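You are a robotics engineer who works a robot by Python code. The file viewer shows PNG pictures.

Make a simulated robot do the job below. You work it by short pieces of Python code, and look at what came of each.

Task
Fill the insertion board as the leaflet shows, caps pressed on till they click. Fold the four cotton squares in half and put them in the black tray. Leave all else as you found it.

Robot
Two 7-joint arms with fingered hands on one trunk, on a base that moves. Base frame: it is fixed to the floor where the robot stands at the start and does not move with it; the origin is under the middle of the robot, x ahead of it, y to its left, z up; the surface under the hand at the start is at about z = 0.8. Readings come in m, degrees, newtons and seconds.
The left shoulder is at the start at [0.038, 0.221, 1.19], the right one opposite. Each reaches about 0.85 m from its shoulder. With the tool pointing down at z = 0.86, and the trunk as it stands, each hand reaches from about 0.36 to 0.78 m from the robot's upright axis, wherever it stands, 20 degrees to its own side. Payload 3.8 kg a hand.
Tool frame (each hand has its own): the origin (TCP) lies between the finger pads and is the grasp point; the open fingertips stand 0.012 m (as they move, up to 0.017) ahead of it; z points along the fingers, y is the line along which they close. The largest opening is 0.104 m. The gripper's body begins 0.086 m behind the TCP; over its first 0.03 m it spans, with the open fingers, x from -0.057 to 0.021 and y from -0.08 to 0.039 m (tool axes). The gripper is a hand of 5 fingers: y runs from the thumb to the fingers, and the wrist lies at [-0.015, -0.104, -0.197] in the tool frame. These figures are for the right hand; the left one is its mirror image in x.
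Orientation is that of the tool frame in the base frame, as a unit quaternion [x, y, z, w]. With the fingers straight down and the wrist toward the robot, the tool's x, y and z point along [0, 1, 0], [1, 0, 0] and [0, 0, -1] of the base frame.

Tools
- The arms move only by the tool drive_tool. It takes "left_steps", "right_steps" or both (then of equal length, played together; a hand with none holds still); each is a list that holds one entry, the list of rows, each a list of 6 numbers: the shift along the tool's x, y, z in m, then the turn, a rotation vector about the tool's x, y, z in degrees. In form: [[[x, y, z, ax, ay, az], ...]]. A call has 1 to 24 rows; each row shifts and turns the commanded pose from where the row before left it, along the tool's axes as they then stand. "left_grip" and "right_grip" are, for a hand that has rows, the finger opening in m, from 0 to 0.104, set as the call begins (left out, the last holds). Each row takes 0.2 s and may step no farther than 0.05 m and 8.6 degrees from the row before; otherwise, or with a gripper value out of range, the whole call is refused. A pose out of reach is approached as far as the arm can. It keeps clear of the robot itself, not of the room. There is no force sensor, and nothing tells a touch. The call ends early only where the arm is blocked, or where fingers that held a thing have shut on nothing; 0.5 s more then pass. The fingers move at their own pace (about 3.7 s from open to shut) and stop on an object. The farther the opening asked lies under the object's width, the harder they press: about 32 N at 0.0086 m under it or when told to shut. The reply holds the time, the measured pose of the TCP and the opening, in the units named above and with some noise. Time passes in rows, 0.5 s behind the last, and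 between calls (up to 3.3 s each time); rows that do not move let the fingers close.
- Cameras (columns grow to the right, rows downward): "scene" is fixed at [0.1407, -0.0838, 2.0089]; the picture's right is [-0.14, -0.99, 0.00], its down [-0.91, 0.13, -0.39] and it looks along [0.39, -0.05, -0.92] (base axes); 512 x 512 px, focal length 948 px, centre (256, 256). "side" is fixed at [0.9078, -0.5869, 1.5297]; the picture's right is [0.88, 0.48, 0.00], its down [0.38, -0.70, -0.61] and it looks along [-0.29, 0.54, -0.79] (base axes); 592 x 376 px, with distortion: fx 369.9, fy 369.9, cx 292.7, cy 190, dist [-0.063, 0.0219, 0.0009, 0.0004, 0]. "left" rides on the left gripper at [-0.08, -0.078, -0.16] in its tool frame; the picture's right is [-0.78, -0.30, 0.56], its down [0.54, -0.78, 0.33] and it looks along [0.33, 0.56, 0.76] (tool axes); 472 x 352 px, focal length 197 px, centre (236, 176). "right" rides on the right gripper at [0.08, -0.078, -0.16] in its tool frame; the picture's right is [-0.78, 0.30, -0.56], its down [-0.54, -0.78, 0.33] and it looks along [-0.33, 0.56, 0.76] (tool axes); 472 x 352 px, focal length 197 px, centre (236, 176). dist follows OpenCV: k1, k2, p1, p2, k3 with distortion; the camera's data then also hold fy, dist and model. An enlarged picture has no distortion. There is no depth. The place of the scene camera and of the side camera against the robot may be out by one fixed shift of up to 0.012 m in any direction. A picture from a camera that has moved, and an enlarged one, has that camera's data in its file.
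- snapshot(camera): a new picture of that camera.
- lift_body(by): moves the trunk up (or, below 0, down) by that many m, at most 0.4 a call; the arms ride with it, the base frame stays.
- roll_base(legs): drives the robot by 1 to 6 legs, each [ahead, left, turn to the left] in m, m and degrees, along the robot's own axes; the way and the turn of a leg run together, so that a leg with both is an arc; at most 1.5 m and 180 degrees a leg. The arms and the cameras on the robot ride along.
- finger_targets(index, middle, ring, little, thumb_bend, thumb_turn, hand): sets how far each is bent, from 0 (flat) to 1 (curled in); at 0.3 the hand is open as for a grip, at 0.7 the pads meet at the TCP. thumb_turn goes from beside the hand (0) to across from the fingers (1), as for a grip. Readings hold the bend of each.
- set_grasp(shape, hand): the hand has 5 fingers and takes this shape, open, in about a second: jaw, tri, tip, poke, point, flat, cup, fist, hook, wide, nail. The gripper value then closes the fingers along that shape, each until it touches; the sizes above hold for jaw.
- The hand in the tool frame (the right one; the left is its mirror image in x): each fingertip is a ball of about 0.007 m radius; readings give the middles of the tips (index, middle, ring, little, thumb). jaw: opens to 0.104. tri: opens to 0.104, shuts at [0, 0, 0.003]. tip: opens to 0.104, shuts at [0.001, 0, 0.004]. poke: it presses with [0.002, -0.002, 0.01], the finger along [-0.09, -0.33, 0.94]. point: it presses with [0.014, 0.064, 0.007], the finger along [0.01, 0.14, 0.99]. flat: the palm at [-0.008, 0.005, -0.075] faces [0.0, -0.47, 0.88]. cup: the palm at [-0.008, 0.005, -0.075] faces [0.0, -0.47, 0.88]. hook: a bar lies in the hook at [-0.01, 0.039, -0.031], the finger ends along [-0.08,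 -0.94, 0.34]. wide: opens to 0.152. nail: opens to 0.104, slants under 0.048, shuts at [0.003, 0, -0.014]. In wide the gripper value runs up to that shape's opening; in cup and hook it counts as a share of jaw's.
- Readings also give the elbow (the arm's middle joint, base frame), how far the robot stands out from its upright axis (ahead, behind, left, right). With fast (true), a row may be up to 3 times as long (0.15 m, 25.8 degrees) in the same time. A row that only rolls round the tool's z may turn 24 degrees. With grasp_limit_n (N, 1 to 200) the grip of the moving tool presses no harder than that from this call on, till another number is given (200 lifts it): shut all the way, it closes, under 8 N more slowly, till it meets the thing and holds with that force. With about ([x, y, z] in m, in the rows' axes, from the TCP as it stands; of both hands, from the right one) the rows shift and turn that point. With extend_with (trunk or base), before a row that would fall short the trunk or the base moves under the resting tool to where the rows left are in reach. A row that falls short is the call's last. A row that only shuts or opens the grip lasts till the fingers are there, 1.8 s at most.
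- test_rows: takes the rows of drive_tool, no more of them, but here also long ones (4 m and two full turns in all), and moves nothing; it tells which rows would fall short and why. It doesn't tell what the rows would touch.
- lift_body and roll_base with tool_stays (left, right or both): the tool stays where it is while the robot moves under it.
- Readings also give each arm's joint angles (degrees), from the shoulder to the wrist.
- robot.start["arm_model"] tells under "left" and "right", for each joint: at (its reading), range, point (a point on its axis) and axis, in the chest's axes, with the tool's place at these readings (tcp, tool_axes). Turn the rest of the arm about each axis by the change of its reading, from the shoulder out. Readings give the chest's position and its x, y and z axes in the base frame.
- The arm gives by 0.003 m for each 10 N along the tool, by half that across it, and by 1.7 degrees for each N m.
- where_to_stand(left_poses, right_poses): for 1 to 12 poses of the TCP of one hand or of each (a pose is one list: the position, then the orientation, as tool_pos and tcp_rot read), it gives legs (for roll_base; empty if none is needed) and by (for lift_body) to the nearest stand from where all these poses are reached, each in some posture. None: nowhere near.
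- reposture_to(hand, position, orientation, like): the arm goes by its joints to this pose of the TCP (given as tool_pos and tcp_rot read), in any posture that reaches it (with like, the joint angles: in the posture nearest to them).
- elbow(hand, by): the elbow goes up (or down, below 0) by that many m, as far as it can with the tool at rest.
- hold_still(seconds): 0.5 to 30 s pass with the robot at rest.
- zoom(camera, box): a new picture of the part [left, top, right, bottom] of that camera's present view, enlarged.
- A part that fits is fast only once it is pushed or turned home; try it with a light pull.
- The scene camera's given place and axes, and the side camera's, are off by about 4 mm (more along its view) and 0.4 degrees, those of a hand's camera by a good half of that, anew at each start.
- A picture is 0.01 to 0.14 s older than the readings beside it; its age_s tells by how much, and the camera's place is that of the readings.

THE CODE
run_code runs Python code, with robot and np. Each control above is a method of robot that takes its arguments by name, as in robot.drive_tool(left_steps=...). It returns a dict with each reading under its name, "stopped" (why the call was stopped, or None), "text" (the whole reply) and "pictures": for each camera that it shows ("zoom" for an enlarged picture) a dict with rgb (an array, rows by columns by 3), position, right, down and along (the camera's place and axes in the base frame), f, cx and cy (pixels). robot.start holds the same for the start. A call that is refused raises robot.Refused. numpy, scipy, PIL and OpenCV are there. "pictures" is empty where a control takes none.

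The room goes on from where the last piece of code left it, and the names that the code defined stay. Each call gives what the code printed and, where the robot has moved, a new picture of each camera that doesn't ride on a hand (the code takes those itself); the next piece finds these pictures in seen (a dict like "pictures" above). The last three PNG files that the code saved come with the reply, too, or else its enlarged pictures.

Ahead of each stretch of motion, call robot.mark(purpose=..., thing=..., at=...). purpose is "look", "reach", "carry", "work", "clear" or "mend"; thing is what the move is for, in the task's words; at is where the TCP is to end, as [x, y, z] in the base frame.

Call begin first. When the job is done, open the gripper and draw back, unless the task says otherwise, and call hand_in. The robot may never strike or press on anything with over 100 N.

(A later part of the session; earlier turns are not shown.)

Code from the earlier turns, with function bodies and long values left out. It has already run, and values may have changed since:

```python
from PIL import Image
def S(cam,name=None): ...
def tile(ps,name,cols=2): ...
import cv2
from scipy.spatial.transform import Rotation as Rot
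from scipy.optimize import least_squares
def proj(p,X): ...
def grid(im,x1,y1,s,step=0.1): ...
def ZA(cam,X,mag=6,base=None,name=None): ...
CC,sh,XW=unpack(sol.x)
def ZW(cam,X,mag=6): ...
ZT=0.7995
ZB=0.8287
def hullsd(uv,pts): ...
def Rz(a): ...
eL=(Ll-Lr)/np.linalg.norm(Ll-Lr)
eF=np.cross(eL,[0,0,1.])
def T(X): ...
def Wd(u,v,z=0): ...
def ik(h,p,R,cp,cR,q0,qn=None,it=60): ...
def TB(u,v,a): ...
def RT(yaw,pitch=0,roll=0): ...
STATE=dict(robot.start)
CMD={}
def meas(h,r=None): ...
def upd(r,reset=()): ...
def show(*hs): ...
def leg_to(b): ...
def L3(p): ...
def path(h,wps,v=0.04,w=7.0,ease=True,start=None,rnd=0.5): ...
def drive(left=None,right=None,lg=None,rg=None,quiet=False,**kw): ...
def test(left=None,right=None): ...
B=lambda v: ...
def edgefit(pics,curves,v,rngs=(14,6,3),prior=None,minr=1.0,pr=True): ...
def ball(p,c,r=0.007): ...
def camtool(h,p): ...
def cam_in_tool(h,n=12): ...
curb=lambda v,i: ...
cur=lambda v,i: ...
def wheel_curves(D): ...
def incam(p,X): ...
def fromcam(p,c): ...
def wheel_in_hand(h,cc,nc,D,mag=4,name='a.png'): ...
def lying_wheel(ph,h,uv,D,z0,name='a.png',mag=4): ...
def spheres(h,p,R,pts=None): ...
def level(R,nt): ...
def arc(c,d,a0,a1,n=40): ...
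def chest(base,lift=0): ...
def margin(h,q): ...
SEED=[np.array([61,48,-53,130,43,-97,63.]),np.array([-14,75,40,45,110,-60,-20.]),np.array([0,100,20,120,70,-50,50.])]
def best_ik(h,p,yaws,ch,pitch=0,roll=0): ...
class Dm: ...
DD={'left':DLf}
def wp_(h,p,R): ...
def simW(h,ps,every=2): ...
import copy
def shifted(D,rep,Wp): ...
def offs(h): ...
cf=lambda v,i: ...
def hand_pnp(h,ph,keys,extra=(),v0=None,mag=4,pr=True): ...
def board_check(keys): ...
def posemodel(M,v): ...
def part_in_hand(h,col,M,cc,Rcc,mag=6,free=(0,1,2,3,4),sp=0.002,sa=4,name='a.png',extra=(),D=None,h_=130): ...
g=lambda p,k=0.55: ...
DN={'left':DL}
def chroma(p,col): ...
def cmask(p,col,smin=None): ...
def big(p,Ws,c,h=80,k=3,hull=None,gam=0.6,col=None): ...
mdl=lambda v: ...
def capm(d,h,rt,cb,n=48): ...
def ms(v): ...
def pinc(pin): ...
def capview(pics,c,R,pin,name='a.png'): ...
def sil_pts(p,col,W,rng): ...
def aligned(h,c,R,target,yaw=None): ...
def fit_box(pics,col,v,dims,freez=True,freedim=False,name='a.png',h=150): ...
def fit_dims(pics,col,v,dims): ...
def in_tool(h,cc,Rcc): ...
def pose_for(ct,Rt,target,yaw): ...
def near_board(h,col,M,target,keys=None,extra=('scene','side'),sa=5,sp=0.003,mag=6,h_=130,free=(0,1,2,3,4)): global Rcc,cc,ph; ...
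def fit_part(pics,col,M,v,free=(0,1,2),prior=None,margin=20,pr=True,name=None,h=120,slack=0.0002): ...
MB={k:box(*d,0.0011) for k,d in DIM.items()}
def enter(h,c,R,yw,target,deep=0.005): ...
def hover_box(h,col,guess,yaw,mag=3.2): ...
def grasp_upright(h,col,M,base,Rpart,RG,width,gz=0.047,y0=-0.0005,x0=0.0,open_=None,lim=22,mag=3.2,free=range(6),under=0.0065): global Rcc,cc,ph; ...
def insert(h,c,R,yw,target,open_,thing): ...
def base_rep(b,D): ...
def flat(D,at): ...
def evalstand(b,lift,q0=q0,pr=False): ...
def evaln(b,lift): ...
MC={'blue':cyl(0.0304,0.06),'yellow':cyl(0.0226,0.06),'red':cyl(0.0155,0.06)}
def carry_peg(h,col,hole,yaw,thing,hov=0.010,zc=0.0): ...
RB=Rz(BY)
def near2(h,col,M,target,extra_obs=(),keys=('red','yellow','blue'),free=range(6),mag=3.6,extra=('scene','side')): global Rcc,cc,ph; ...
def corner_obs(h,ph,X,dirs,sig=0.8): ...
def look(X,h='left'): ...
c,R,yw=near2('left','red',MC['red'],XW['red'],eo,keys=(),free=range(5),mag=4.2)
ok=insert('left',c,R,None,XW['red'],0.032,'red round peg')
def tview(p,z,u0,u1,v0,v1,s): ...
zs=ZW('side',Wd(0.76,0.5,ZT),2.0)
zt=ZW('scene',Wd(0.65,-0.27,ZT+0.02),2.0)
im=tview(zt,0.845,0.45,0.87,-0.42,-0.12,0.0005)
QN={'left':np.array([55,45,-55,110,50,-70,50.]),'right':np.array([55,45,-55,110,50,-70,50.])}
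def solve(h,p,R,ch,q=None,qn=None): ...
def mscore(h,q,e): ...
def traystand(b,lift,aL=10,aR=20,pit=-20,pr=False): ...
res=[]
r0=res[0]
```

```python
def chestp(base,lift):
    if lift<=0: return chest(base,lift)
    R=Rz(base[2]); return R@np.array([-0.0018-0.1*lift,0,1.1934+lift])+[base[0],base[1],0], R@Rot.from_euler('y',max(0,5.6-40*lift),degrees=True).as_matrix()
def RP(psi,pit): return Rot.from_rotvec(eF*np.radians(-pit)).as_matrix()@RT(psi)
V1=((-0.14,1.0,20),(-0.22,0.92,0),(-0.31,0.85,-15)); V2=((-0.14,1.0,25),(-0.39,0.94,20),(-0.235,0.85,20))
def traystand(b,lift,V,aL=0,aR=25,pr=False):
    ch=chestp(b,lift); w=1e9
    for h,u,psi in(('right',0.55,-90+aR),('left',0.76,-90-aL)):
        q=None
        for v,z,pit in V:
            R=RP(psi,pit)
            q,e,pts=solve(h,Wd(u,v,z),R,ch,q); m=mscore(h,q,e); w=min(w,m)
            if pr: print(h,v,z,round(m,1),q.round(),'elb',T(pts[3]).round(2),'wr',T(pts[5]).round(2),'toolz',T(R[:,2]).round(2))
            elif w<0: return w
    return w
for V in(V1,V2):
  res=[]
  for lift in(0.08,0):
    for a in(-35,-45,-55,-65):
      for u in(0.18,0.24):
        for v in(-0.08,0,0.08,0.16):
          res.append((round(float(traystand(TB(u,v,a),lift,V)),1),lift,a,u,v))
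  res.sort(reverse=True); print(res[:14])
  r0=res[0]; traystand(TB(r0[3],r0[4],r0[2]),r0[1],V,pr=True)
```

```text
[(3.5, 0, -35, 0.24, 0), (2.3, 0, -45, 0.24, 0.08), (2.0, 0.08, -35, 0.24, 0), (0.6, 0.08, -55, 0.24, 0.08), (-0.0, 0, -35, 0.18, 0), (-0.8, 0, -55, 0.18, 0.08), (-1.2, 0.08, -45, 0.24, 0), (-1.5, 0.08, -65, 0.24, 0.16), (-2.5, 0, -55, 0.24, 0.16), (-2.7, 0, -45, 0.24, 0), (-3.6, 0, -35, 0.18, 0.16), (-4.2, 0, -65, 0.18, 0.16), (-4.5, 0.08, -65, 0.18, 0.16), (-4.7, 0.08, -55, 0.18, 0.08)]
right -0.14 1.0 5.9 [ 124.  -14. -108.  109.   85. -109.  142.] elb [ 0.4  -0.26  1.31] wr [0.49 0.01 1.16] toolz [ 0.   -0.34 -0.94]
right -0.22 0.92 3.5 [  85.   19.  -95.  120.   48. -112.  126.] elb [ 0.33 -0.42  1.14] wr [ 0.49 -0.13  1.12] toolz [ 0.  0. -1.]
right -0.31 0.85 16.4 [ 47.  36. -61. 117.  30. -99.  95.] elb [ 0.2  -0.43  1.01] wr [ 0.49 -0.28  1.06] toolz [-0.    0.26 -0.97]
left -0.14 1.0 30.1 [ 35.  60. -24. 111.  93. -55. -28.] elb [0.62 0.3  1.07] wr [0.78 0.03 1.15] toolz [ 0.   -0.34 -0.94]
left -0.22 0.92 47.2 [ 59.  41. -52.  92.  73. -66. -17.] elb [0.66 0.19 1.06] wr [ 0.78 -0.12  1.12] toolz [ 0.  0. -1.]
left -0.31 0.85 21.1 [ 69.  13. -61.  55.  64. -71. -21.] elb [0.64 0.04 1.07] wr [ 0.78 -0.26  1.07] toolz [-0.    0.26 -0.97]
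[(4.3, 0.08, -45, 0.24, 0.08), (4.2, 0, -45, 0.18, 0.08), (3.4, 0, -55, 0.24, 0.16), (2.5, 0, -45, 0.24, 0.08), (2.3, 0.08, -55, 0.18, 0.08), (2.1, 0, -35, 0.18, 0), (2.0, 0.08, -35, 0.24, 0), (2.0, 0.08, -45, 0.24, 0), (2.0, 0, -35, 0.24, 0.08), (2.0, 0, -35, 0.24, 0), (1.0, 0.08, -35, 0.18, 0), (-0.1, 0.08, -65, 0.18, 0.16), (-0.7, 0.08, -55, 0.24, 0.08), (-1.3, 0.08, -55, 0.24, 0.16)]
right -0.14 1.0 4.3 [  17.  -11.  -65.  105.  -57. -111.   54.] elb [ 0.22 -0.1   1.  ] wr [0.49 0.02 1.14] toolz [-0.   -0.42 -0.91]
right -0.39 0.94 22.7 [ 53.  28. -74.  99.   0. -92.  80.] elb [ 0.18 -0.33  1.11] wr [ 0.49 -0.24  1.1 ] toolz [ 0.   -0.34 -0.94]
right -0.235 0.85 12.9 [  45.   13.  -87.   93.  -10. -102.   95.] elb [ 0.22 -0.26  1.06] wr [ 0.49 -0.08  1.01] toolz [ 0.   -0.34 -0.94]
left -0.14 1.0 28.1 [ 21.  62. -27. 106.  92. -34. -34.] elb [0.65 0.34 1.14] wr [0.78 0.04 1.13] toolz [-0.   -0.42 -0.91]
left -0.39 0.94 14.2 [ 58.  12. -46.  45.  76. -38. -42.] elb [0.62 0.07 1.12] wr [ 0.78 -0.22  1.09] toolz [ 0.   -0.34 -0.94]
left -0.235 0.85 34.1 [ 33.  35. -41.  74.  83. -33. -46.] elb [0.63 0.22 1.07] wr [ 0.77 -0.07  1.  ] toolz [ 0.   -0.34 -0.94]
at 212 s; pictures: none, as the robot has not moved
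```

```python
def RL(psi,pit,rol=0): return Rot.from_rotvec(eL*np.radians(-rol)).as_matrix()@RP(psi,pit)
def handgap(pl,Rl,pr_,Rr,ptl=None,ptr=None):
    A,ra=spheres('left',pl,Rl,ptl); B,rb=spheres('right',pr_,Rr,ptr)
    return (np.linalg.norm(A[:,None]-B[None],axis=2)-ra[:,None]-rb[None]).min()
V2=((-0.385,0.95,15),(-0.30,0.88,15),(-0.245,0.842,15),(-0.215,0.90,15))
def traystand(b,lift,V,pL=-90,pR=-65,rL=0,rR=10,pr=False):
    ch=chestp(b,lift); w=1e9; P={}
    for h,u,psi,rol in(('right',0.55,pR,rR),('left',0.76,pL,rL)):
        q=None; P[h]=[]
        for v,z,pit in V:
            R=RL(psi,pit,rol)
            q,e,pts=solve(h,Wd(u,v,z),R,ch,q); m=mscore(h,q,e); w=min(w,m); P[h].append((Wd(u,v,z),R,pts))
            if pr: print(h,v,z,round(m,1),q.round(),'elb',T(pts[3]).round(2),'wr',T(pts[5]).round(2),'toolz',T(R[:,2]).round(2))
            elif w<0: return w
    if pr: print('gap',[round(handgap(a[0],a[1],b[0],b[1],a[2],b[2]),3) for a,b in zip(P['left'],P['right'])])
    return w
res=[]
for a in(-35,-45,-55,-65):
  for u in(0.17,0.22):
    for v in(-0.1,-0.03,0.04,0.11,0.18):
      res.append((round(float(traystand(TB(u,v,a),0,V2,pL=-85)),1),0,a,u,v))
res.sort(reverse=True); print(res[:14])
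for r0 in res[:2]: traystand(TB(r0[3],r0[4],r0[2]),r0[1],V2,pL=-85,pr=True)
```

```text
[(20.1, 0, -65, 0.22, 0.18), (14.9, 0, -55, 0.17, 0.11), (11.7, 0, -55, 0.22, 0.11), (9.4, 0, -65, 0.17, 0.11), (8.8, 0, -55, 0.17, 0.04), (6.5, 0, -65, 0.17, 0.18), (6.4, 0, -45, 0.22, 0.11), (5.6, 0, -65, 0.22, 0.11), (3.8, 0, -55, 0.22, 0.04), (3.2, 0, -45, 0.17, 0.04), (3.0, 0, -55, 0.17, -0.03), (2.2, 0, -35, 0.22, -0.1), (2.1, 0, -35, 0.17, -0.1), (2.0, 0, -35, 0.22, 0.04)]
right -0.385 0.95 30.3 [ 70.   7. -69.  74.  13. -70.  68.] elb [ 0.14 -0.2   1.07] wr [ 0.46 -0.25  1.11] toolz [ 0.17 -0.26 -0.95]
right -0.3 0.88 29.4 [ 60.   6. -75.  83.   2. -76.  77.] elb [ 0.13 -0.17  1.03] wr [ 0.46 -0.16  1.04] toolz [ 0.17 -0.26 -0.95]
right -0.245 0.842 27.4 [ 55.   4. -79.  85.  -4. -79.  83.] elb [ 0.14 -0.15  1.  ] wr [ 0.46 -0.11  1.  ] toolz [ 0.17 -0.26 -0.95]
right -0.215 0.9 25.8 [ 59.   4. -79.  94.  -0. -89.  82.] elb [ 0.15 -0.16  1.02] wr [ 0.46 -0.08  1.06] toolz [ 0.17 -0.26 -0.95]
left -0.385 0.95 20.1 [ 69.  32. -47.  54.  67. -46. -13.] elb [0.66 0.08 1.09] wr [ 0.77 -0.23  1.11] toolz [ 0.   -0.26 -0.97]
left -0.3 0.88 35.0 [ 53.  49. -49.  75.  69. -37.  -6.] elb [0.69 0.17 1.06] wr [ 0.77 -0.15  1.04] toolz [ 0.   -0.26 -0.97]
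left -0.245 0.842 31.8 [ 46.  58. -52.  84.  71. -29.  -3.] elb [0.7  0.22 1.07] wr [ 0.77 -0.09  1.01] toolz [ 0.   -0.26 -0.97]
left -0.215 0.9 21.9 [ 46.  68. -49.  95.  73. -33.   2.] elb [0.72 0.26 1.1 ] wr [ 0.77 -0.06  1.06] toolz [ 0.   -0.26 -0.97]
gap [np.float64(0.065), np.float64(0.065), np.float64(0.065), np.float64(0.065)]
right -0.385 0.95 32.3 [ 68.  11. -70.  83.   9. -83.  76.] elb [ 0.14 -0.28  1.06] wr [ 0.46 -0.25  1.11] toolz [ 0.17 -0.26 -0.95]
right -0.3 0.88 27.8 [ 60.   6. -77.  86.  -0. -87.  85.] elb [ 0.15 -0.25  1.02] wr [ 0.46 -0.16  1.04] toolz [ 0.17 -0.26 -0.95]
right -0.245 0.842 25.2 [ 55.   2. -81.  85.  -5. -90.  91.] elb [ 0.16 -0.22  1.  ] wr [ 0.46 -0.11  1.  ] toolz [ 0.17 -0.26 -0.95]
right -0.215 0.9 15.9 [ 60.   0. -81.  92.  -1. -99.  89.] elb [ 0.17 -0.23  1.02] wr [ 0.46 -0.08  1.06] toolz [ 0.17 -0.26 -0.95]
left -0.385 0.95 14.9 [ 71.  25. -44.  46.  72. -49. -27.] elb [0.6  0.05 1.09] wr [ 0.77 -0.23  1.11] toolz [ 0.   -0.26 -0.97]
left -0.3 0.88 29.9 [ 54.  40. -43.  68.  76. -43. -24.] elb [0.62 0.15 1.05] wr [ 0.77 -0.15  1.04] toolz [ 0.   -0.26 -0.97]
left -0.245 0.842 35.4 [ 43.  48. -40.  76.  80. -39. -27.] elb [0.62 0.2  1.04] wr [ 0.77 -0.09  1.01] toolz [ 0.   -0.26 -0.97]
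left -0.215 0.9 32.9 [ 42.  57. -38.  87.  81. -42. -21.] elb [0.64 0.24 1.06] wr [ 0.77 -0.06  1.06] toolz [ 0.   -0.26 -0.97]
gap [np.float64(0.065), np.float64(0.065), np.float64(0.065), np.float64(0.065)]
at 212 s; pictures: none, as the robot has not moved
```

```python
for pL,pR,rL,rR in((-90,-80,0,14),(-90,-75,0,10)):
  res=[]
  for a in(-60,-68,-76):
    for u in(0.2,0.23):
      for v in(0.12,0.17,0.22,0.27):
        res.append((round(float(traystand(TB(u,v,a),0,V2,pL,pR,rL,rR)),1),a,u,v))
  res.sort(reverse=True); print(pL,pR,rL,rR,res[:8]); r0=res[0]; traystand(TB(r0[2],r0[3],r0[1]),0,V2,pL,pR,rL,rR,pr=True)
def RK(h,psi=0,pit=0,rol=5):
    "pick orientation: rolled outward"
    return Rz(psi)@Rot.from_rotvec(eF*np.radians(rol*(-1 if h=='left' else 1))).as_matrix()@RT(0,pit)
for ah,z,pit in((0.50,0.808,0),(0.56,0.808,0),(0.62,0.808,0),(0.68,0.808,0),(0.72,0.808,0),(0.56,1.02,15),(0.62,1.02,15)):
    ch=chest(TB(0,0,0),0); o=[]
    for h,s in(('left',1),('right',-1)):
        p=Wd(ah,s*0.105,z); R=RK(h,0,pit); q,e,pts=solve(h,p,R,ch); o+=[p,R,pts]
    print(ah,z,round(mscore('right',q,e),1),q.round(),T(pts[3]).round(2),T(R[:,2]).round(2),'gap %.3f'%handgap(o[0],o[1],o[3],o[4],o[2],o[5]))
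```

```text
-90 -80 0 14 [(15.7, -68, 0.2, 0.17), (14.4, -60, 0.23, 0.17), (13.7, -68, 0.23, 0.17), (10.8, -60, 0.2, 0.12), (10.8, -68, 0.23, 0.22), (8.4, -60, 0.23, 0.12), (8.2, -76, 0.23, 0.22), (7.5, -60, 0.2, 0.17)]
right -0.385 0.95 18.9 [ 72.  -4. -71.  64.   8. -75.  84.] elb [ 0.15 -0.18  1.08] wr [ 0.48 -0.24  1.1 ] toolz [ 0.23 -0.26 -0.94]
right -0.3 0.88 18.3 [ 61.  -5. -77.  72.  -1. -81.  93.] elb [ 0.15 -0.15  1.03] wr [ 0.48 -0.15  1.03] toolz [ 0.23 -0.26 -0.94]
right -0.245 0.842 16.3 [ 56.  -7. -81.  74.  -6. -84.  99.] elb [ 0.15 -0.13  1.01] wr [ 0.48 -0.1   0.99] toolz [ 0.23 -0.26 -0.94]
right -0.215 0.9 15.7 [ 59.  -7. -81.  83.  -3. -94.  97.] elb [ 0.16 -0.14  1.02] wr [ 0.48 -0.07  1.05] toolz [ 0.23 -0.26 -0.94]
left -0.385 0.95 20.4 [ 66.  37. -42.  54.  73. -49. -24.] elb [0.65 0.07 1.09] wr [ 0.77 -0.23  1.11] toolz [ 0.   -0.26 -0.97]
left -0.3 0.88 34.4 [ 47.  52. -40.  74.  78. -39. -20.] elb [0.68 0.17 1.06] wr [ 0.78 -0.15  1.04] toolz [ 0.   -0.26 -0.97]
left -0.245 0.842 29.2 [ 35.  61. -39.  82.  83. -32. -22.] elb [0.68 0.22 1.06] wr [ 0.77 -0.09  1.01] toolz [ 0.   -0.26 -0.97]
left -0.215 0.9 16.6 [ 37.  73. -41.  93.  88. -31. -16.] elb [0.7  0.25 1.11] wr [ 0.77 -0.06  1.06] toolz [ 0.   -0.26 -0.97]
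gap [np.float64(0.051), np.float64(0.051), np.float64(0.051), np.float64(0.051)]
-90 -75 0 10 [(15.6, -68, 0.2, 0.17), (15.1, -60, 0.23, 0.17), (13.7, -68, 0.23, 0.17), (11.6, -60, 0.2, 0.12), (10.8, -68, 0.23, 0.22), (9.1, -60, 0.23, 0.12), (8.2, -76, 0.23, 0.22), (7.5, -60, 0.2, 0.17)]
right -0.385 0.95 18.6 [ 73.  -4. -72.  63.  11. -74.  77.] elb [ 0.16 -0.18  1.09] wr [ 0.48 -0.24  1.11] toolz [ 0.17 -0.26 -0.95]
right -0.3 0.88 18.1 [ 63.  -5. -78.  72.   1. -80.  87.] elb [ 0.15 -0.16  1.04] wr [ 0.48 -0.16  1.04] toolz [ 0.17 -0.26 -0.95]
right -0.245 0.842 16.2 [ 57.  -7. -82.  74.  -4. -83.  92.] elb [ 0.15 -0.13  1.02] wr [ 0.48 -0.1   1.  ] toolz [ 0.17 -0.26 -0.95]
right -0.215 0.9 15.6 [ 61.  -7. -81.  83.  -0. -93.  90.] elb [ 0.16 -0.14  1.03] wr [ 0.48 -0.07  1.06] toolz [ 0.17 -0.26 -0.95]
left -0.385 0.95 20.4 [ 66.  37. -42.  54.  73. -49. -24.] elb [0.65 0.07 1.09] wr [ 0.77 -0.23  1.11] toolz [ 0.   -0.26 -0.97]
left -0.3 0.88 34.4 [ 47.  52. -40.  74.  78. -39. -20.] elb [0.68 0.17 1.06] wr [ 0.78 -0.15  1.04] toolz [ 0.   -0.26 -0.97]
left -0.245 0.842 29.2 [ 35.  61. -39.  82.  83. -32. -22.] elb [0.68 0.22 1.06] wr [ 0.77 -0.09  1.01] toolz [ 0.   -0.26 -0.97]
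left -0.215 0.9 16.6 [ 37.  73. -41.  93.  88. -31. -16.] elb [0.7  0.25 1.11] wr [ 0.77 -0.06  1.06] toolz [ 0.   -0.26 -0.97]
gap [np.float64(0.05), np.float64(0.05), np.float64(0.05), np.float64(0.05)]
0.5 0.808 35.7 [ 45.  42. -63. 108.  23. -68.  64.] [ 0.2  -0.4   1.02] [-0.    0.09 -1.  ] gap 0.028
0.56 0.808 48.6 [ 50.  36. -63.  94.  27. -64.  58.] [ 0.22 -0.37  1.02] [-0.    0.09 -1.  ] gap 0.028
0.62 0.808 37.1 [ 57.  29. -63.  78.  32. -59.  51.] [ 0.26 -0.34  1.03] [-0.    0.09 -1.  ] gap 0.028
0.68 0.808 21.7 [ 64.  18. -63.  56.  38. -52.  41.] [ 0.29 -0.29  1.05] [-0.    0.09 -1.  ] gap 0.028
0.72 0.808 4.5 [ 70.   7. -62.  31.  44. -44.  29.] [ 0.31 -0.23  1.08] [-0.    0.09 -1.  ] gap 0.028
0.56 1.02 28.1 [ 63.  42. -55. 116.  29. -80.  61.] [ 0.24 -0.4   1.08] [ 0.26  0.08 -0.96] gap 0.024
0.62 1.02 40.8 [ 67.  36. -56. 101.  30. -74.  56.] [ 0.26 -0.37  1.08] [ 0.26  0.08 -0.96] gap 0.024
at 212 s; pictures: none, as the robot has not moved
```

```python
robot.mark(purpose='clear',thing='red round peg',at=L3(meas('left')[0]+[0,0,0.143]))
r=upd(robot.lift_body(by=0.143),reset=('left','right')); show('left','right')
ims=[g(ZW('scene',Wd(0.59,0.04,ZB+0.02),2.1),0.7),g(ZW('side',Wd(0.59,0.04,ZB+0.02),3.2),0.8)]
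tile(ims,'a.png',2)
```

```text
left pos [0.5413 0.0663 0.9977] T [0.5242 0.1503 0.9977] yaw -90.5 z [-0.028 -0.056 -0.998] cmd-meas mm [0. 0. 0.] deg [0. 0. 0.] open 0.0327 q [-6.2, 63.0, 24.8, 125.5, 95.5, -79.7, -29.3]
right pos [ 0.3273 -0.3747  1.118 ] T [ 0.382  -0.3188  1.118 ] yaw -29.6 z [-0.006  0.006 -1.   ] cmd-meas mm [0. 0. 0.] deg [0. 0. 0.] open 0.0708 q [-8.4, 127.9, 30.1, 125.7, 97.0, -52.9, 54.6]
t 214.5 base [0.0695, 0.0494, -34.5] chest [0.0675, 0.0459, 1.1917] [0.0821, -0.0566, 0.995] [-0.264, 0.193]
at 215 s; pictures: scene, side, a.png
```

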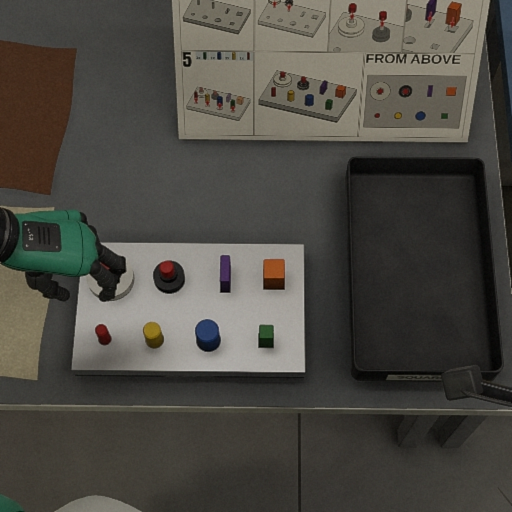

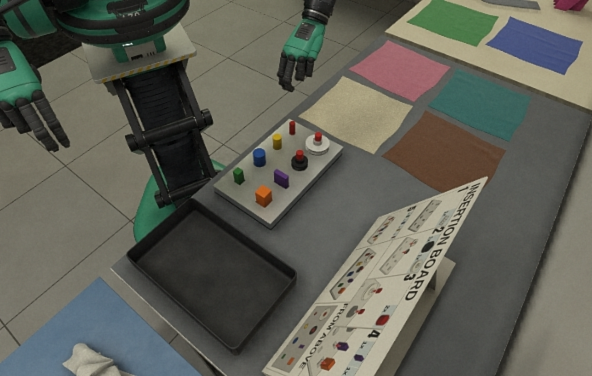

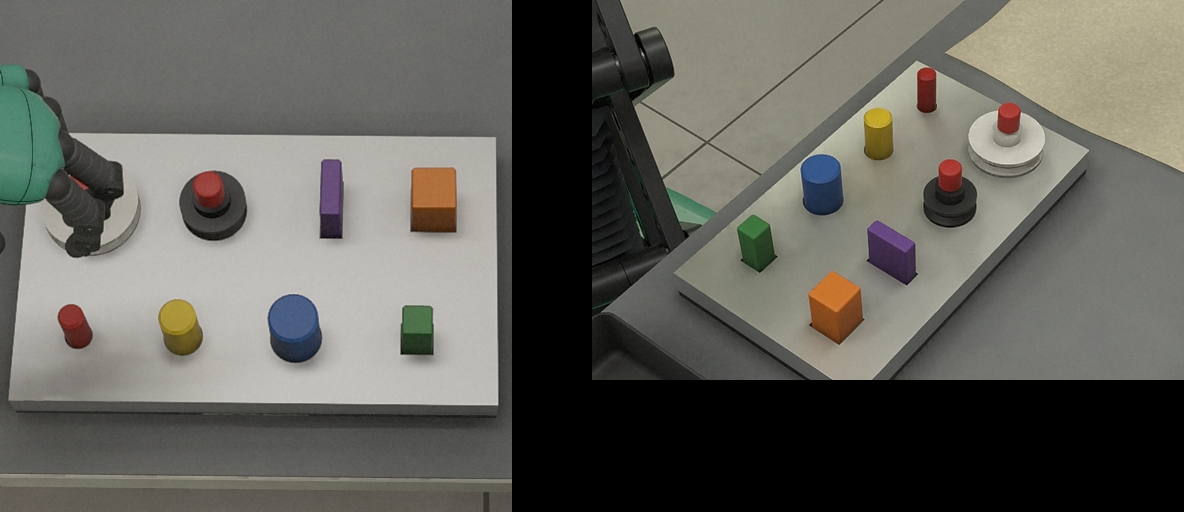

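```python
def top_z(col,M,X):
    pics=[ZW(k,X+[0,0,0.02],6) for k in('scene','side')]
    Mc=M.copy(); Mc[:,2]=np.maximum(Mc[:,2],0.022)
    out=[]
    for dz in(-0.002,0,0.002):
        Mk=M.copy(); Mk[:,2]=np.maximum(Mk[:,2]+dz,0.022); W=Mk+X-[0,0,0.022]
        r=[]
        for p in pics:
            q=sil_pts(p,col,W,8); r.append(np.mean(np.minimum(np.abs(hullsd(proj(p,W),q)[0]),5)))
        out.append(np.round(r,2))
    print(col,out)
for col in('red','yellow','blue'): top_z(col,MC[col],XW[col])
top_z('green',MB['green']@RB.T,XW['green'])
CL0={'cream':(0.62,0.365),'pink':(0.62,0.645),'brown':(0.905,0.36),'teal':(0.905,0.64)}
def cloth_outline(p,c,name=None,z=ZT+0.002,half=0.16,s=0.0005,thr=None):
    im=tview(p,z,c[0]-half,c[0]+half,c[1]-half,c[1]+half,s); n=im.shape[0]
    f=cv2.GaussianBlur(im.astype(np.float32),(0,0),2.0); ch=f/(f.sum(2,keepdims=True)+1)
    ref=np.median(ch[n//2-60:n//2+60,n//2-60:n//2+60].reshape(-1,3),0); gr=np.array([.333,.337,.33])
    t=((ch-gr)@(ref-gr))/np.sum((ref-gr)**2); off=np.linalg.norm(ch-gr-t[...,None]*(ref-gr),axis=2)
    m=((t>0.55)&(off<0.03)).astype(np.uint8); m=cv2.morphologyEx(m,cv2.MORPH_OPEN,np.ones((5,5),np.uint8))
    k,lab=cv2.connectedComponents(m); m=(lab==lab[n//2,n//2]).astype(np.uint8)
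    cs,_=cv2.findContours(m,cv2.RETR_EXTERNAL,cv2.CHAIN_APPROX_NONE); cn=max(cs,key=len)[:,0,:]
    UV=np.c_[c[0]+half-cn[:,1]*s,c[1]+half-cn[:,0]*s]
    cor={k:UV[np.argmax(UV@np.array(d))] for k,d in(('nl',(-1,1)),('nr',(-1,-1)),('fl',(1,1)),('fr',(1,-1)))}
    im=im.copy(); cv2.drawContours(im,[cn],-1,(255,255,0),1)
    return UV,cor,im
ims=[];CO={}
for k,c in CL0.items():
    p=ZW('side',Wd(*c,ZT),3.3); UV,cor,im=cloth_outline(p,c); CO[k]=(UV,cor); ims.append(cv2.resize(im,None,fx=0.7,fy=0.7)); print(k,{a:b.round(4) for a,b in cor.items()})
tile(ims,'a.png',2)
```

```text
red [array([2.63, 0.99]), array([2.32, 0.64]), array([2.86, 1.2 ])]
yellow [array([3.04, 1.78]), array([2.25, 1.32]), array([1.79, 1.99])]
blue [array([3.08, 1.59]), array([2.34, 1.19]), array([1.29, 1.9 ])]
green [array([2.48, 1.53]), array([1.94, 0.84]), array([2.55, 1.54])]
cream {'nl': array([0.492, 0.489]), 'nr': array([0.4955, 0.2385]), 'fl': array([0.7435, 0.4885]), 'fr': array([0.7485, 0.24  ])}
pink {'nl': array([0.5025, 0.778 ]), 'nr': array([0.4855, 0.5305]), 'fl': array([0.7525, 0.7595]), 'fr': array([0.7365, 0.5095])}
brown {'nl': array([0.7815, 0.4955]), 'nr': array([0.769 , 0.2485]), 'fl': array([1.0305, 0.4805]), 'fr': array([0.949, 0.232])}
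teal {'nl': array([0.7725, 0.7665]), 'nr': array([0.7765, 0.521 ]), 'fl': array([1.022, 0.768]), 'fr': array([1.0265, 0.52  ])}
at 215 s; pictures: a.png
```

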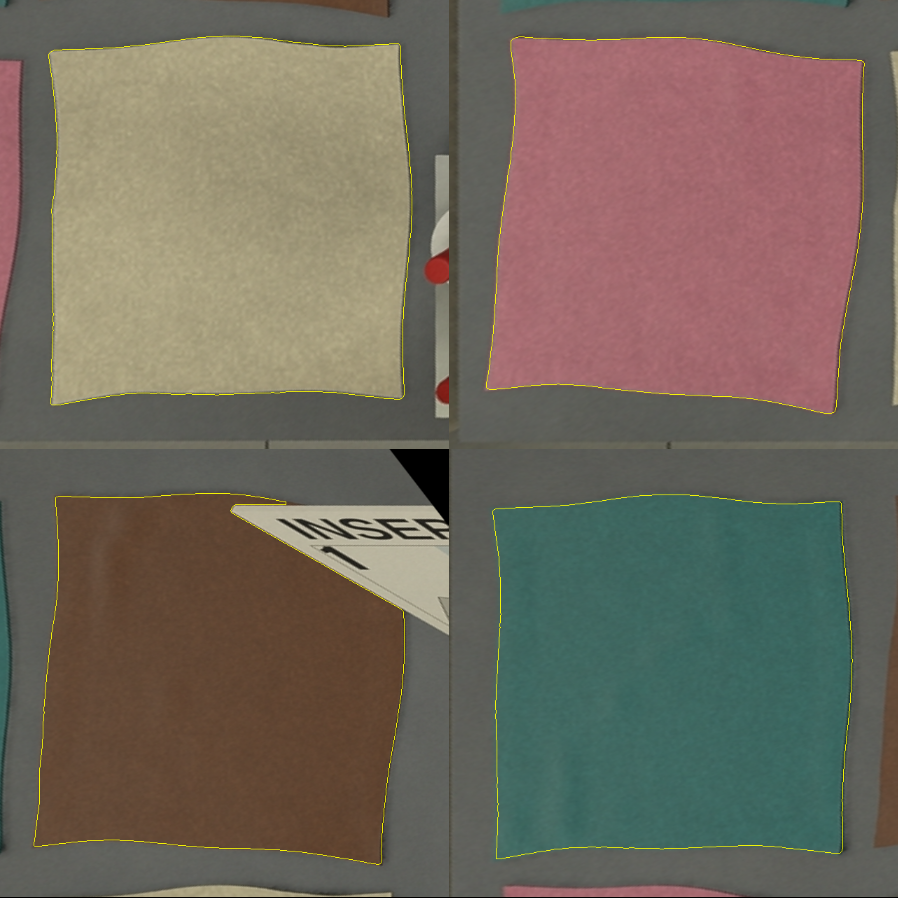

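```python
DB=flat(DN['left'],DN['left'].rep(XW['red']))
b=base_rep(TB(0.08,0.362,0),DB); leg=leg_to(b); print(b,leg)
robot.mark(purpose='reach',thing='cream cotton square',at=L3(DB.rep(Wd(0.62,0.468,0.81))))
r=upd(robot.roll_base(legs=[leg]),reset=('left','right')); show('left','right')
pl,pr_=S('left'),S('right')
tile([cv2.resize(g(pl,0.8),None,fx=1.6,fy=1.6),cv2.resize(g(pr_,0.8),None,fx=1.6,fy=1.6)],'a.png',2)
```

```text
[np.float64(0.12252510399814606), np.float64(0.3586805102122765), np.float64(-10.37750463746537)] [-0.06955309853005394, 0.30837625341128255, 24.12249536253463]
left pos [0.5429 0.5668 0.9985] T [0.4474 0.6449 0.9985] yaw -66.0 z [-0.009 -0.065 -0.998] cmd-meas mm [0. 0. 0.] deg [0. 0. 0.] open 0.0327 q [-5.7, 63.4, 24.4, 125.2, 96.0, -79.7, -29.1]
right pos [0.5295 0.0777 1.1195] T [0.5108 0.1597 1.1195] yaw -5.3 z [-0.006  0.    -1.   ] cmd-meas mm [0. 0. 0.] deg [0. 0. 0.] open 0.0708 q [-8.3, 127.9, 30.1, 125.7, 97.0, -52.9, 54.5]
t 217.5 base [0.121, 0.3524, -10.3] chest [0.1193, 0.354, 1.1919] [0.0974, -0.0166, 0.9951] [-0.264, 0.193]
at 218 s; pictures: scene, side, a.png
```

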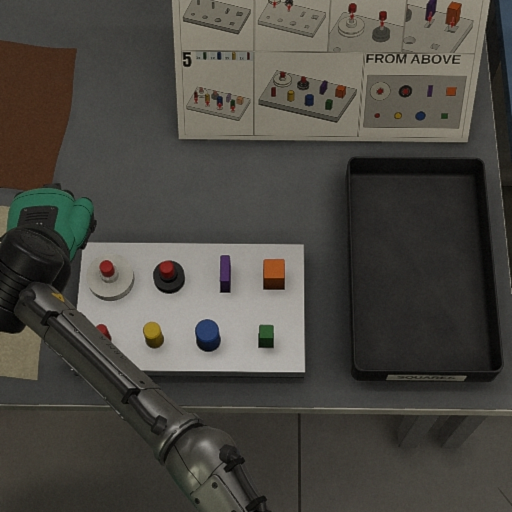

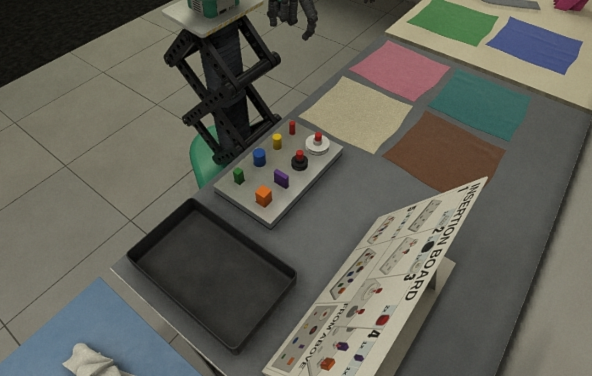

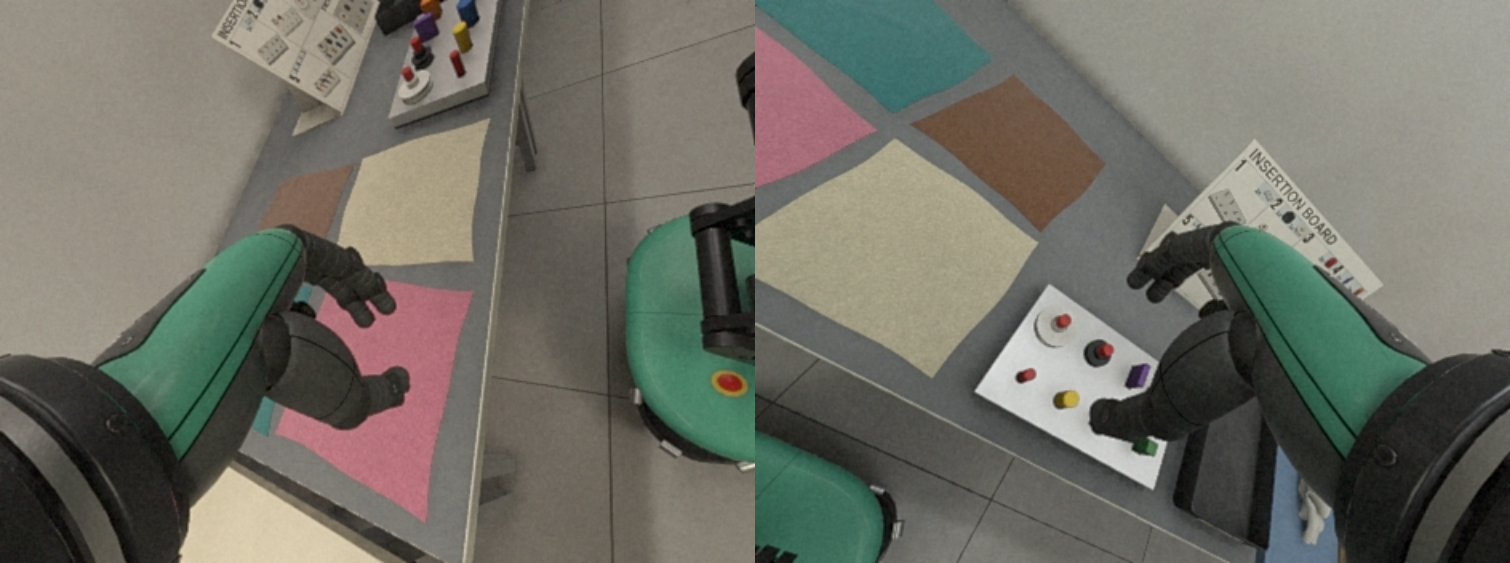

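```python
def rigid(A,B):
    "2D fit B=R A+t"
    A=np.array(A);B=np.array(B); a=A-A.mean(0); b=B-B.mean(0); th=np.arctan2((a[:,0]*b[:,1]-a[:,1]*b[:,0]).sum(),(a*b).sum())
    R=Rz(np.degrees(th)); t=np.r_[B.mean(0),0]-R@np.r_[A.mean(0),0]; return R,t,(A@R[:2,:2].T+t[:2]-B)
def compose(D,R,t):
    E=copy.copy(D); E.R=R@D.R; E.t=R@D.t+t; return E
def loc_cloth(h,k,D,keys=('nl','nr','fl','fr'),name=None,mag=None):
    p=D.pic(S(h) if mag is None else ZA(h,D.rep(Wd(*CL0[k],ZT)),mag)); UV,cor,im=cloth_outline(p,CL0[k],half=0.18)
    A=[Wd(*cor[q])[:2] for q in keys]; B=[Wd(*CO[k][1][q])[:2] for q in keys]; R,t,res=rigid(A,B)
    print(h,k,'moved mm',(T(np.r_[np.mean(B,0)-np.mean(A,0),0])*1000).round(1),'deg %.2f'%np.degrees(np.arctan2(R[1,0],R[0,0])),'res',(res*1000).round(1).tolist())
    return compose(D,R,t),im
Dl,im1=loc_cloth('left','cream',DB); Dr,im2=loc_cloth('right','cream',DB,keys=('nr','fl','fr'))
tile([im1,im2],'a.png',2)
```

```text
left cream moved mm [-23.  -11.6   0. ] deg -1.18 res [[-29.2, -1.3], [-31.2, 5.0], [35.3, 3.7], [25.1, -7.3]]
right cream moved mm [1.5 1.2 0. ] deg -0.06 res [[1.4, -0.4], [0.0, -0.9], [-1.4, 1.3]]
at 218 s; pictures: a.png
```

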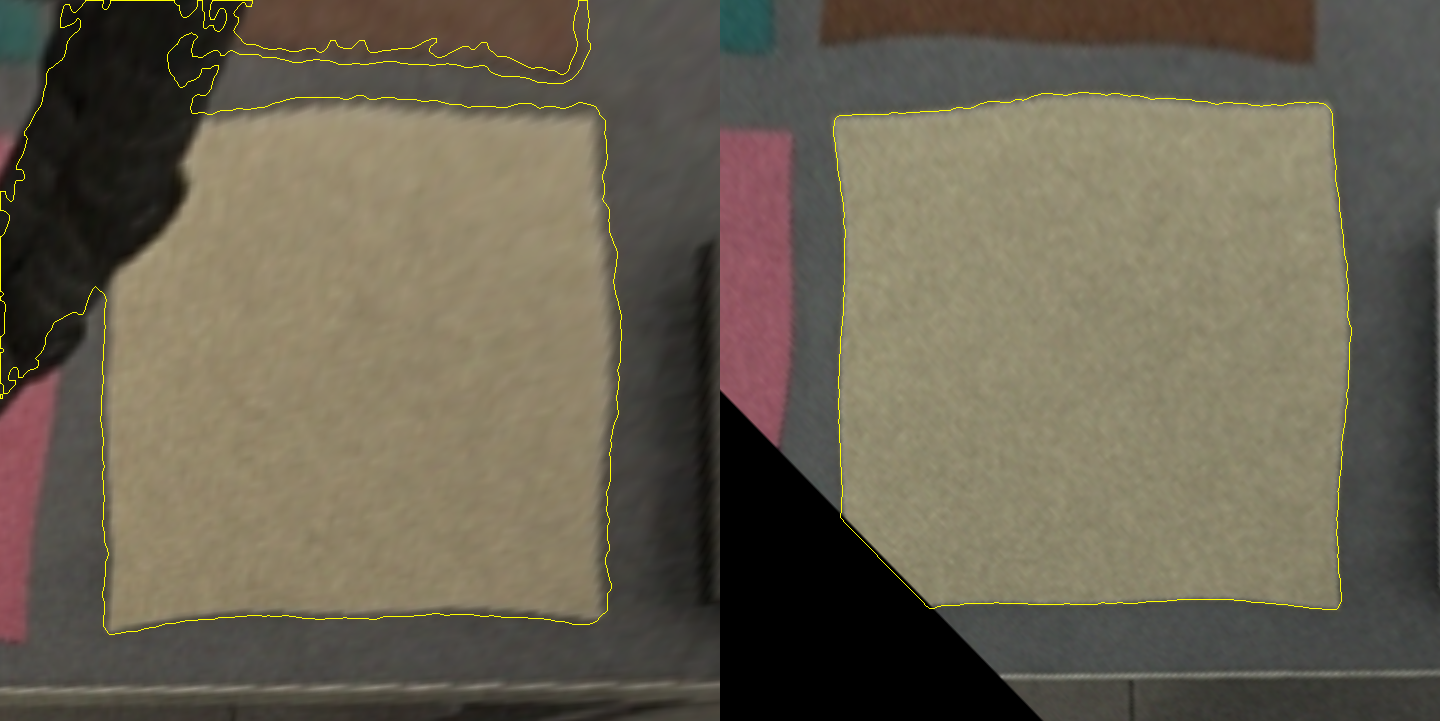

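```python
DN['right']=Dr; DN['left']=compose(DB,np.eye(3),eF*0.006); DD['left']=DN['left']; DD['right']=DN['right']
pR,RR=wp_('right',Wd(0.61,0.25,0.955),RK('right',0,0,4))
robot.mark(purpose='reach',thing='cream cotton square',at=L3(DD['right'].rep(Wd(0.622,0.258,0.81))))
try:
    r=upd(robot.reposture_to(hand='right',position=L3(pR),orientation=[float(x) for x in Rot.from_matrix(RR).as_quat()],like=[58,42,-58,112,28,-85,62]),reset=('right',)); show('right')
except robot.Refused as e: print('REF',e)
```

```text
right pos [0.622  0.1522 0.9564] T [0.5905 0.2478 0.9564] yaw -10.3 z [ 0.007  0.066 -0.998] cmd-meas mm [0. 0. 0.] deg [0. 0. 0.] open 0.0708 q [54.3, 37.4, -48.5, 111.7, 35.1, -87.6, 53.3]
t 220.7 base [0.121, 0.3521, -10.3] chest [0.1192, 0.3528, 1.1924] [0.0969, -0.0173, 0.9951] [-0.264, 0.193]
at 221 s; pictures: scene, side
```

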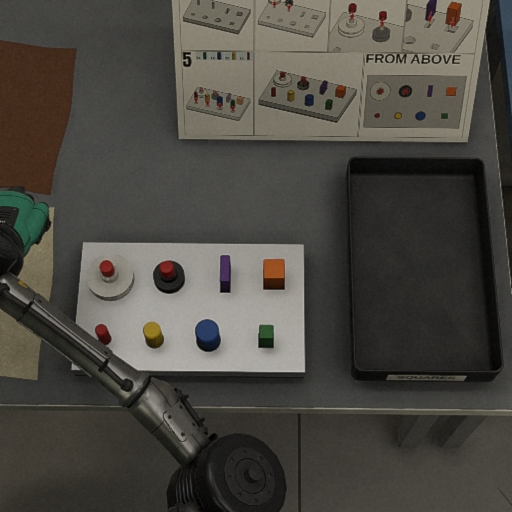

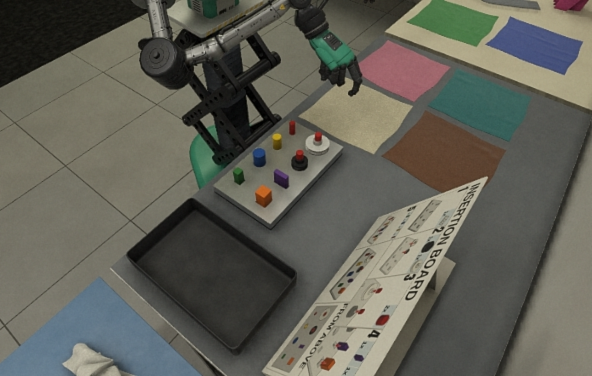

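```python
PL=Wd(0.6195,0.468,0.86); PRt=Wd(0.6225,0.258,0.86)
RKl=RK('left',0.8,0,7); RKr=RK('right',0.8,0,4)
psl=path('left',[wp_('left',Wd(0.60,0.49,0.91),RKl),wp_('left',PL,RKl)])
simW('left',psl,1)
def stretch(h,wps,n,**kw):
    "same path in exactly n rows"
    lo,hi=0.05,1.0
    for _ in range(25):
        k=(lo+hi)/2; ps=path(h,wps,v=0.04*k,w=7*k,**kw)
        if len(ps)>n: lo=k
        else: hi=k
    ps=path(h,wps,v=0.04*hi,w=7*hi,**kw); return ps+[ps[-1]]*(n-len(ps))
psr=stretch('right',[wp_('right',PRt,RKr)],len(psl))
t=test(left=psl,right=psr)
```

```text
0 [0.472 0.632 0.991] e 0.000 leaf 0.652(9) strut 0.725(9) wall 0.670 low 0.214 [ -5.  65.  21. 126.  93. -75. -24.] elb [0.13 0.85 1.07]
1 [0.487 0.614 0.981] e 0.000 leaf 0.627(9) strut 0.701(9) wall 0.655 low 0.204 [ -1.  68.  13. 127.  88. -69. -14.] elb [0.14 0.85 1.08]
2 [0.503 0.597 0.971] e 0.000 leaf 0.602(9) strut 0.677(9) wall 0.640 low 0.194 [  7.  72.   1. 127.  82. -63.  -3.] elb [0.15 0.85 1.1 ]
3 [0.519 0.579 0.961] e 0.000 leaf 0.579(9) strut 0.654(9) wall 0.626 low 0.183 [ 18.  70. -12. 127.  73. -63.   9.] elb [0.17 0.85 1.09]
4 [0.535 0.562 0.951] e 0.000 leaf 0.556(9) strut 0.632(9) wall 0.612 low 0.173 [ 25.  63. -20. 126.  63. -67.  19.] elb [0.19 0.83 1.06]
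5 [0.551 0.544 0.941] e 0.000 leaf 0.534(9) strut 0.611(9) wall 0.593 low 0.162 [ 29.  57. -25. 125.  54. -71.  27.] elb [0.21 0.82 1.04]
6 [0.567 0.527 0.931] e 0.000 leaf 0.513(9) strut 0.591(9) wall 0.575 low 0.151 [ 32.  51. -30. 122.  45. -75.  35.] elb [0.23 0.79 1.02]
7 [0.582 0.509 0.921] e 0.000 leaf 0.492(9) strut 0.571(9) wall 0.558 low 0.141 [ 35.  45. -34. 119.  38. -79.  42.] elb [0.25 0.77 1.01]
8 [0.6   0.49  0.905] e 0.000 leaf 0.468(9) strut 0.548(9) wall 0.539 low 0.124 [ 38.  39. -38. 115.  30. -81.  47.] elb [0.27 0.75 1.  ]
9 [0.614 0.474 0.874] e 0.000 leaf 0.442(9) strut 0.523(9) wall 0.525 low 0.093 [ 38.  35. -41. 109.  26. -78.  49.] elb [0.27 0.73 0.99]
10 [0.619 0.468 0.86 ] e 0.000 leaf 0.431(9) strut 0.513(9) wall 0.519 low 0.079 [ 38.  33. -42. 106.  24. -76.  49.] elb [0.28 0.72 0.98]
every row is in reach
left fingertips at the last pose, as now bent (base frame): [[0.687, 0.352, 0.859], [0.69, 0.369, 0.857], [0.664, 0.397, 0.913], [0.666, 0.41, 0.919], [0.642, 0.37, 0.859]]
right fingertips at the last pose, as now bent (base frame): [[0.68, 0.16, 0.858], [0.677, 0.142, 0.857], [0.625, 0.13, 0.914], [0.621, 0.119, 0.921], [0.593, 0.165, 0.858]]
at 221 s; pictures: scene, side
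```

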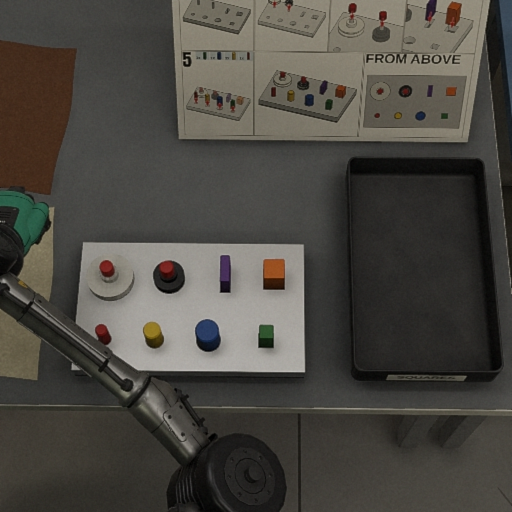

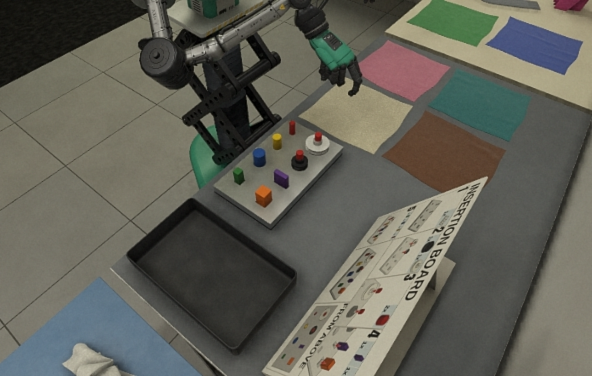

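```python
robot.mark(purpose='reach',thing='cream cotton square',at=L3(DD['left'].rep(Wd(0.6195,0.468,0.808))))
drive(left=psl,right=psr,lg=0.05,rg=0.05)
print(STATE['left_fingertips'],STATE['right_fingertips'])
pl,pr_=S('left'),S('right')
tile([cv2.resize(g(pl,0.8),None,fx=1.6,fy=1.6),cv2.resize(g(pr_,0.8),None,fx=1.6,fy=1.6)],'a.png',2)
```

```text
left pos [0.6657 0.3648 0.8619] T [0.6003 0.4646 0.8619] yaw -9.8 z [-0.024 -0.12  -0.992] cmd-meas mm [ 0.7  2.  -0.4] deg [-0.  -0.2  0.2] open 0.0486 q [36.5, 31.8, -40.2, 106.6, 23.4, -77.0, 47.1]
right pos [0.6373 0.1574 0.8606] T [0.6048 0.2553 0.8606] yaw -9.8 z [ 0.017  0.067 -0.998] cmd-meas mm [-1.5  0.3  0.9] deg [0.1 0.3 0.2] open 0.0498 q [47.2, 35.3, -53.3, 103.7, 26.5, -74.9, 53.6]
t 223.4 base [0.121, 0.3521, -10.3] chest [0.1196, 0.3525, 1.1915] [0.0978, -0.0177, 0.995] [-0.264, 0.193]
[[-0.0097, 0.0316, 0.0041], [0.0091, 0.0325, 0.0041], [0.0247, -0.0077, -0.0551], [0.037, -0.0071, -0.0622], [-0.0002, -0.0333, 0.0031]] [[0.0081, 0.032, 0.0046], [-0.0087, 0.0318, 0.0044], [-0.0251, -0.0084, -0.0563], [-0.0371, -0.0082, -0.0622], [-0.0003, -0.0327, 0.0031]]
at 223 s; pictures: scene, side, a.png
```

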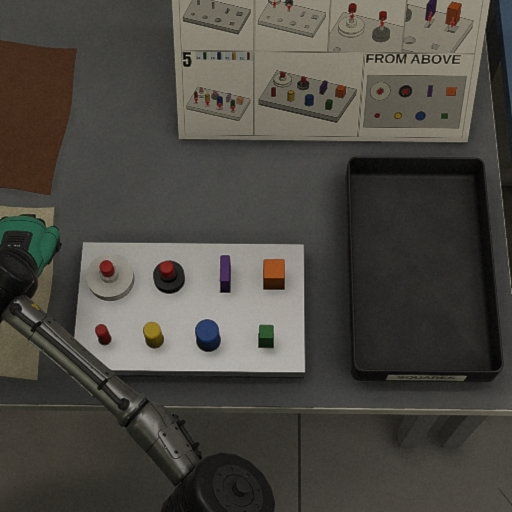

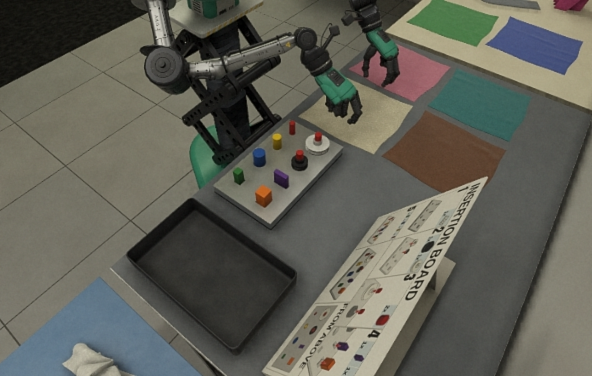

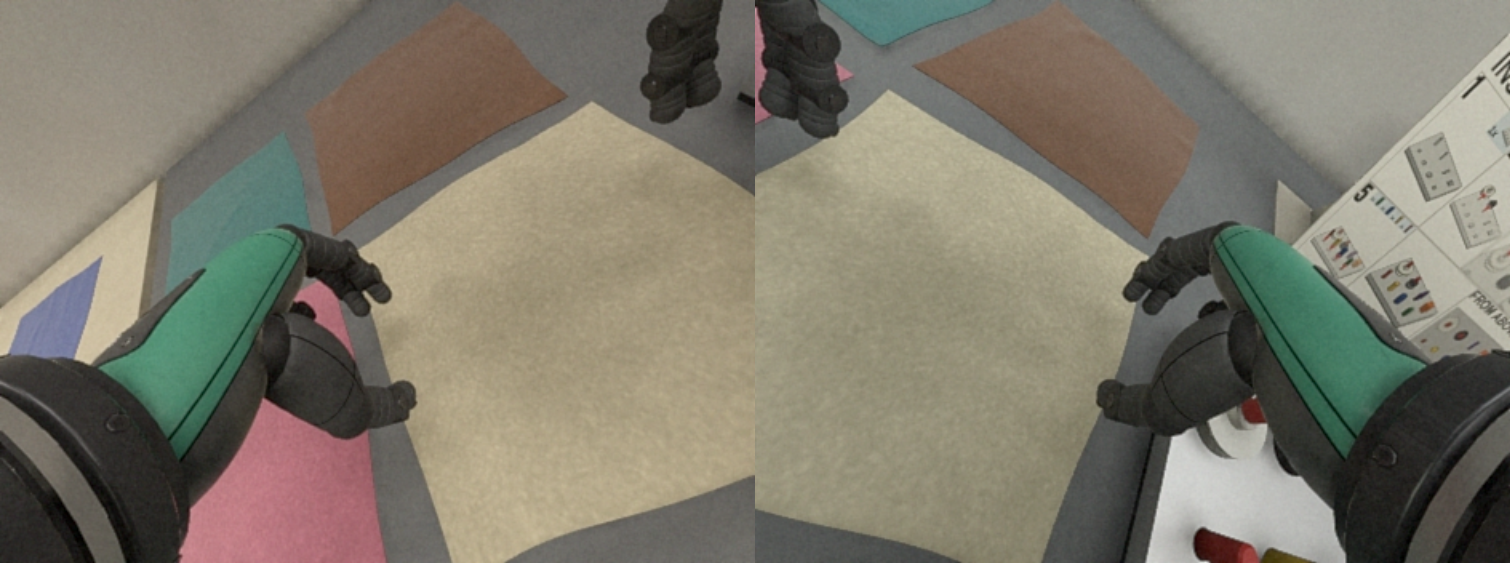

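```python
from scipy.ndimage import gaussian_filter1d
def ref_edges(k,step=8):
    UV=gaussian_filter1d(CO[k][0],6,axis=0,mode='wrap'); t=np.roll(UV,-8,0)-np.roll(UV,8,0); t/=np.linalg.norm(t,axis=1,keepdims=True); n=np.c_[t[:,1],-t[:,0]]
    n*=np.sign(((UV-UV.mean(0))*n).sum(1))[:,None]
    cs=np.array(list(CO[k][1].values())); ok=np.linalg.norm(UV[:,None]-cs[None],axis=2).min(1)>0.008
    if k=='brown': ok&=~((UV[:,0]>0.94)&(UV[:,1]<0.36))
    UV,n=UV[ok][::step],n[ok][::step]
    return UV[:,:1]*eF+UV[:,1:]*eL+[0,0,ZT+0.002], n[:,:1]*eF+n[:,1:]*eL
def icp(p0,D,ks,rngs=(0.014,0.006,0.004),freez=False,pr=True):
    X=np.vstack([ref_edges(k)[0] for k in ks]); N=np.vstack([ref_edges(k)[1] for k in ks]); c=X.mean(0)
    img=cv2.GaussianBlur(p0['rgb'].astype(np.float32),(0,0),0.7); H,W=img.shape[:2]
    for rg in rngs:
        p=D.pic(p0); s=np.arange(-rg,rg,0.0004); P=X[:,None]+N[:,None]*s[None,:,None]
        uv=proj(p,P.reshape(-1,3)).reshape(len(X),len(s),2)-0.5
        ins=((uv[...,0]>1)&(uv[...,0]<W-2)&(uv[...,1]>1)&(uv[...,1]<H-2)).all(1)&((X-p['position'])@p['along']>0.03)
        pf=cv2.remap(img,uv[...,0].astype(np.float32),uv[...,1].astype(np.float32),cv2.INTER_LINEAR)
        ok=ins&(pf.max(2).min(1)>48)
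        gr=np.linalg.norm(np.gradient(gaussian_filter1d(pf,1.5,axis=1),axis=1),axis=2); j=gr.argmax(1); d=s[j]
        ok&=(j>1)&(j<len(s)-2)&(np.linalg.norm(pf[:,0]-pf[:,-1],axis=1)>18)
        Xo,No,do=X[ok],N[ok],d[ok]; ray=Xo-p['position']; wt=0.25/np.linalg.norm(ray,axis=1)
        A=np.c_[No[:,:2],np.cross(Xo-c,No)[:,2],(ray[:,:2]*No[:,:2]).sum(1)/-ray[:,2]*(1 if freez else 0),np.ones(len(Xo))]
        sol=least_squares(lambda x:np.r_[(A@x+do)*wt/0.001,x[3]/0.004,x[4]/0.0004,x[2]/0.03],np.zeros(5),loss='soft_l1',x_scale=0.001); x=sol.x
        R=Rz(np.degrees(x[2])); D=compose(D,R,c-R@c+[x[0],x[1],x[3]])
    if pr: print('icp n',ok.sum(),'med res mm %.2f'%(np.median(np.abs(A@x+do))*1000),'bias %.1f'%(x[4]*1000),end=' ')
    return D
def dd(D,E,at):
    r=E.rep(at); print('shift mm',(T(D.W(r)-at)*1000).round(1),'deg %.2f'%np.degrees(Rot.from_matrix(D.R@E.R.T).as_rotvec()[2]))
for h,p,at in(('left',pl,PL),('right',pr_,PRt)):
    for ks,fz in((['cream'],False),(['cream'],True),(['cream','brown','pink'],True)):
        D=icp(p,DN[h],ks,freez=fz); dd(D,DN[h],at)
```

```text
icp n 150 med res mm 0.40 bias 1.6 shift mm [-0.  -6.1  0. ] deg -0.95
icp n 151 med res mm 0.40 bias -0.0 shift mm [-1.2 -5.5  3. ] deg -0.96
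icp n 340 med res mm 1.02 bias 0.1 shift mm [-1.1 -6.5  2.5] deg -0.63
icp n 105 med res mm 0.13 bias 3.0 shift mm [ 4.   1.7 -0. ] deg -0.93
icp n 139 med res mm 0.36 bias 0.0 shift mm [2.  1.1 7.5] deg -0.62
icp n 299 med res mm 0.27 bias -0.6 shift mm [1.7 1.  8.7] deg -0.62
at 223 s; pictures: none, as the robot has not moved
```

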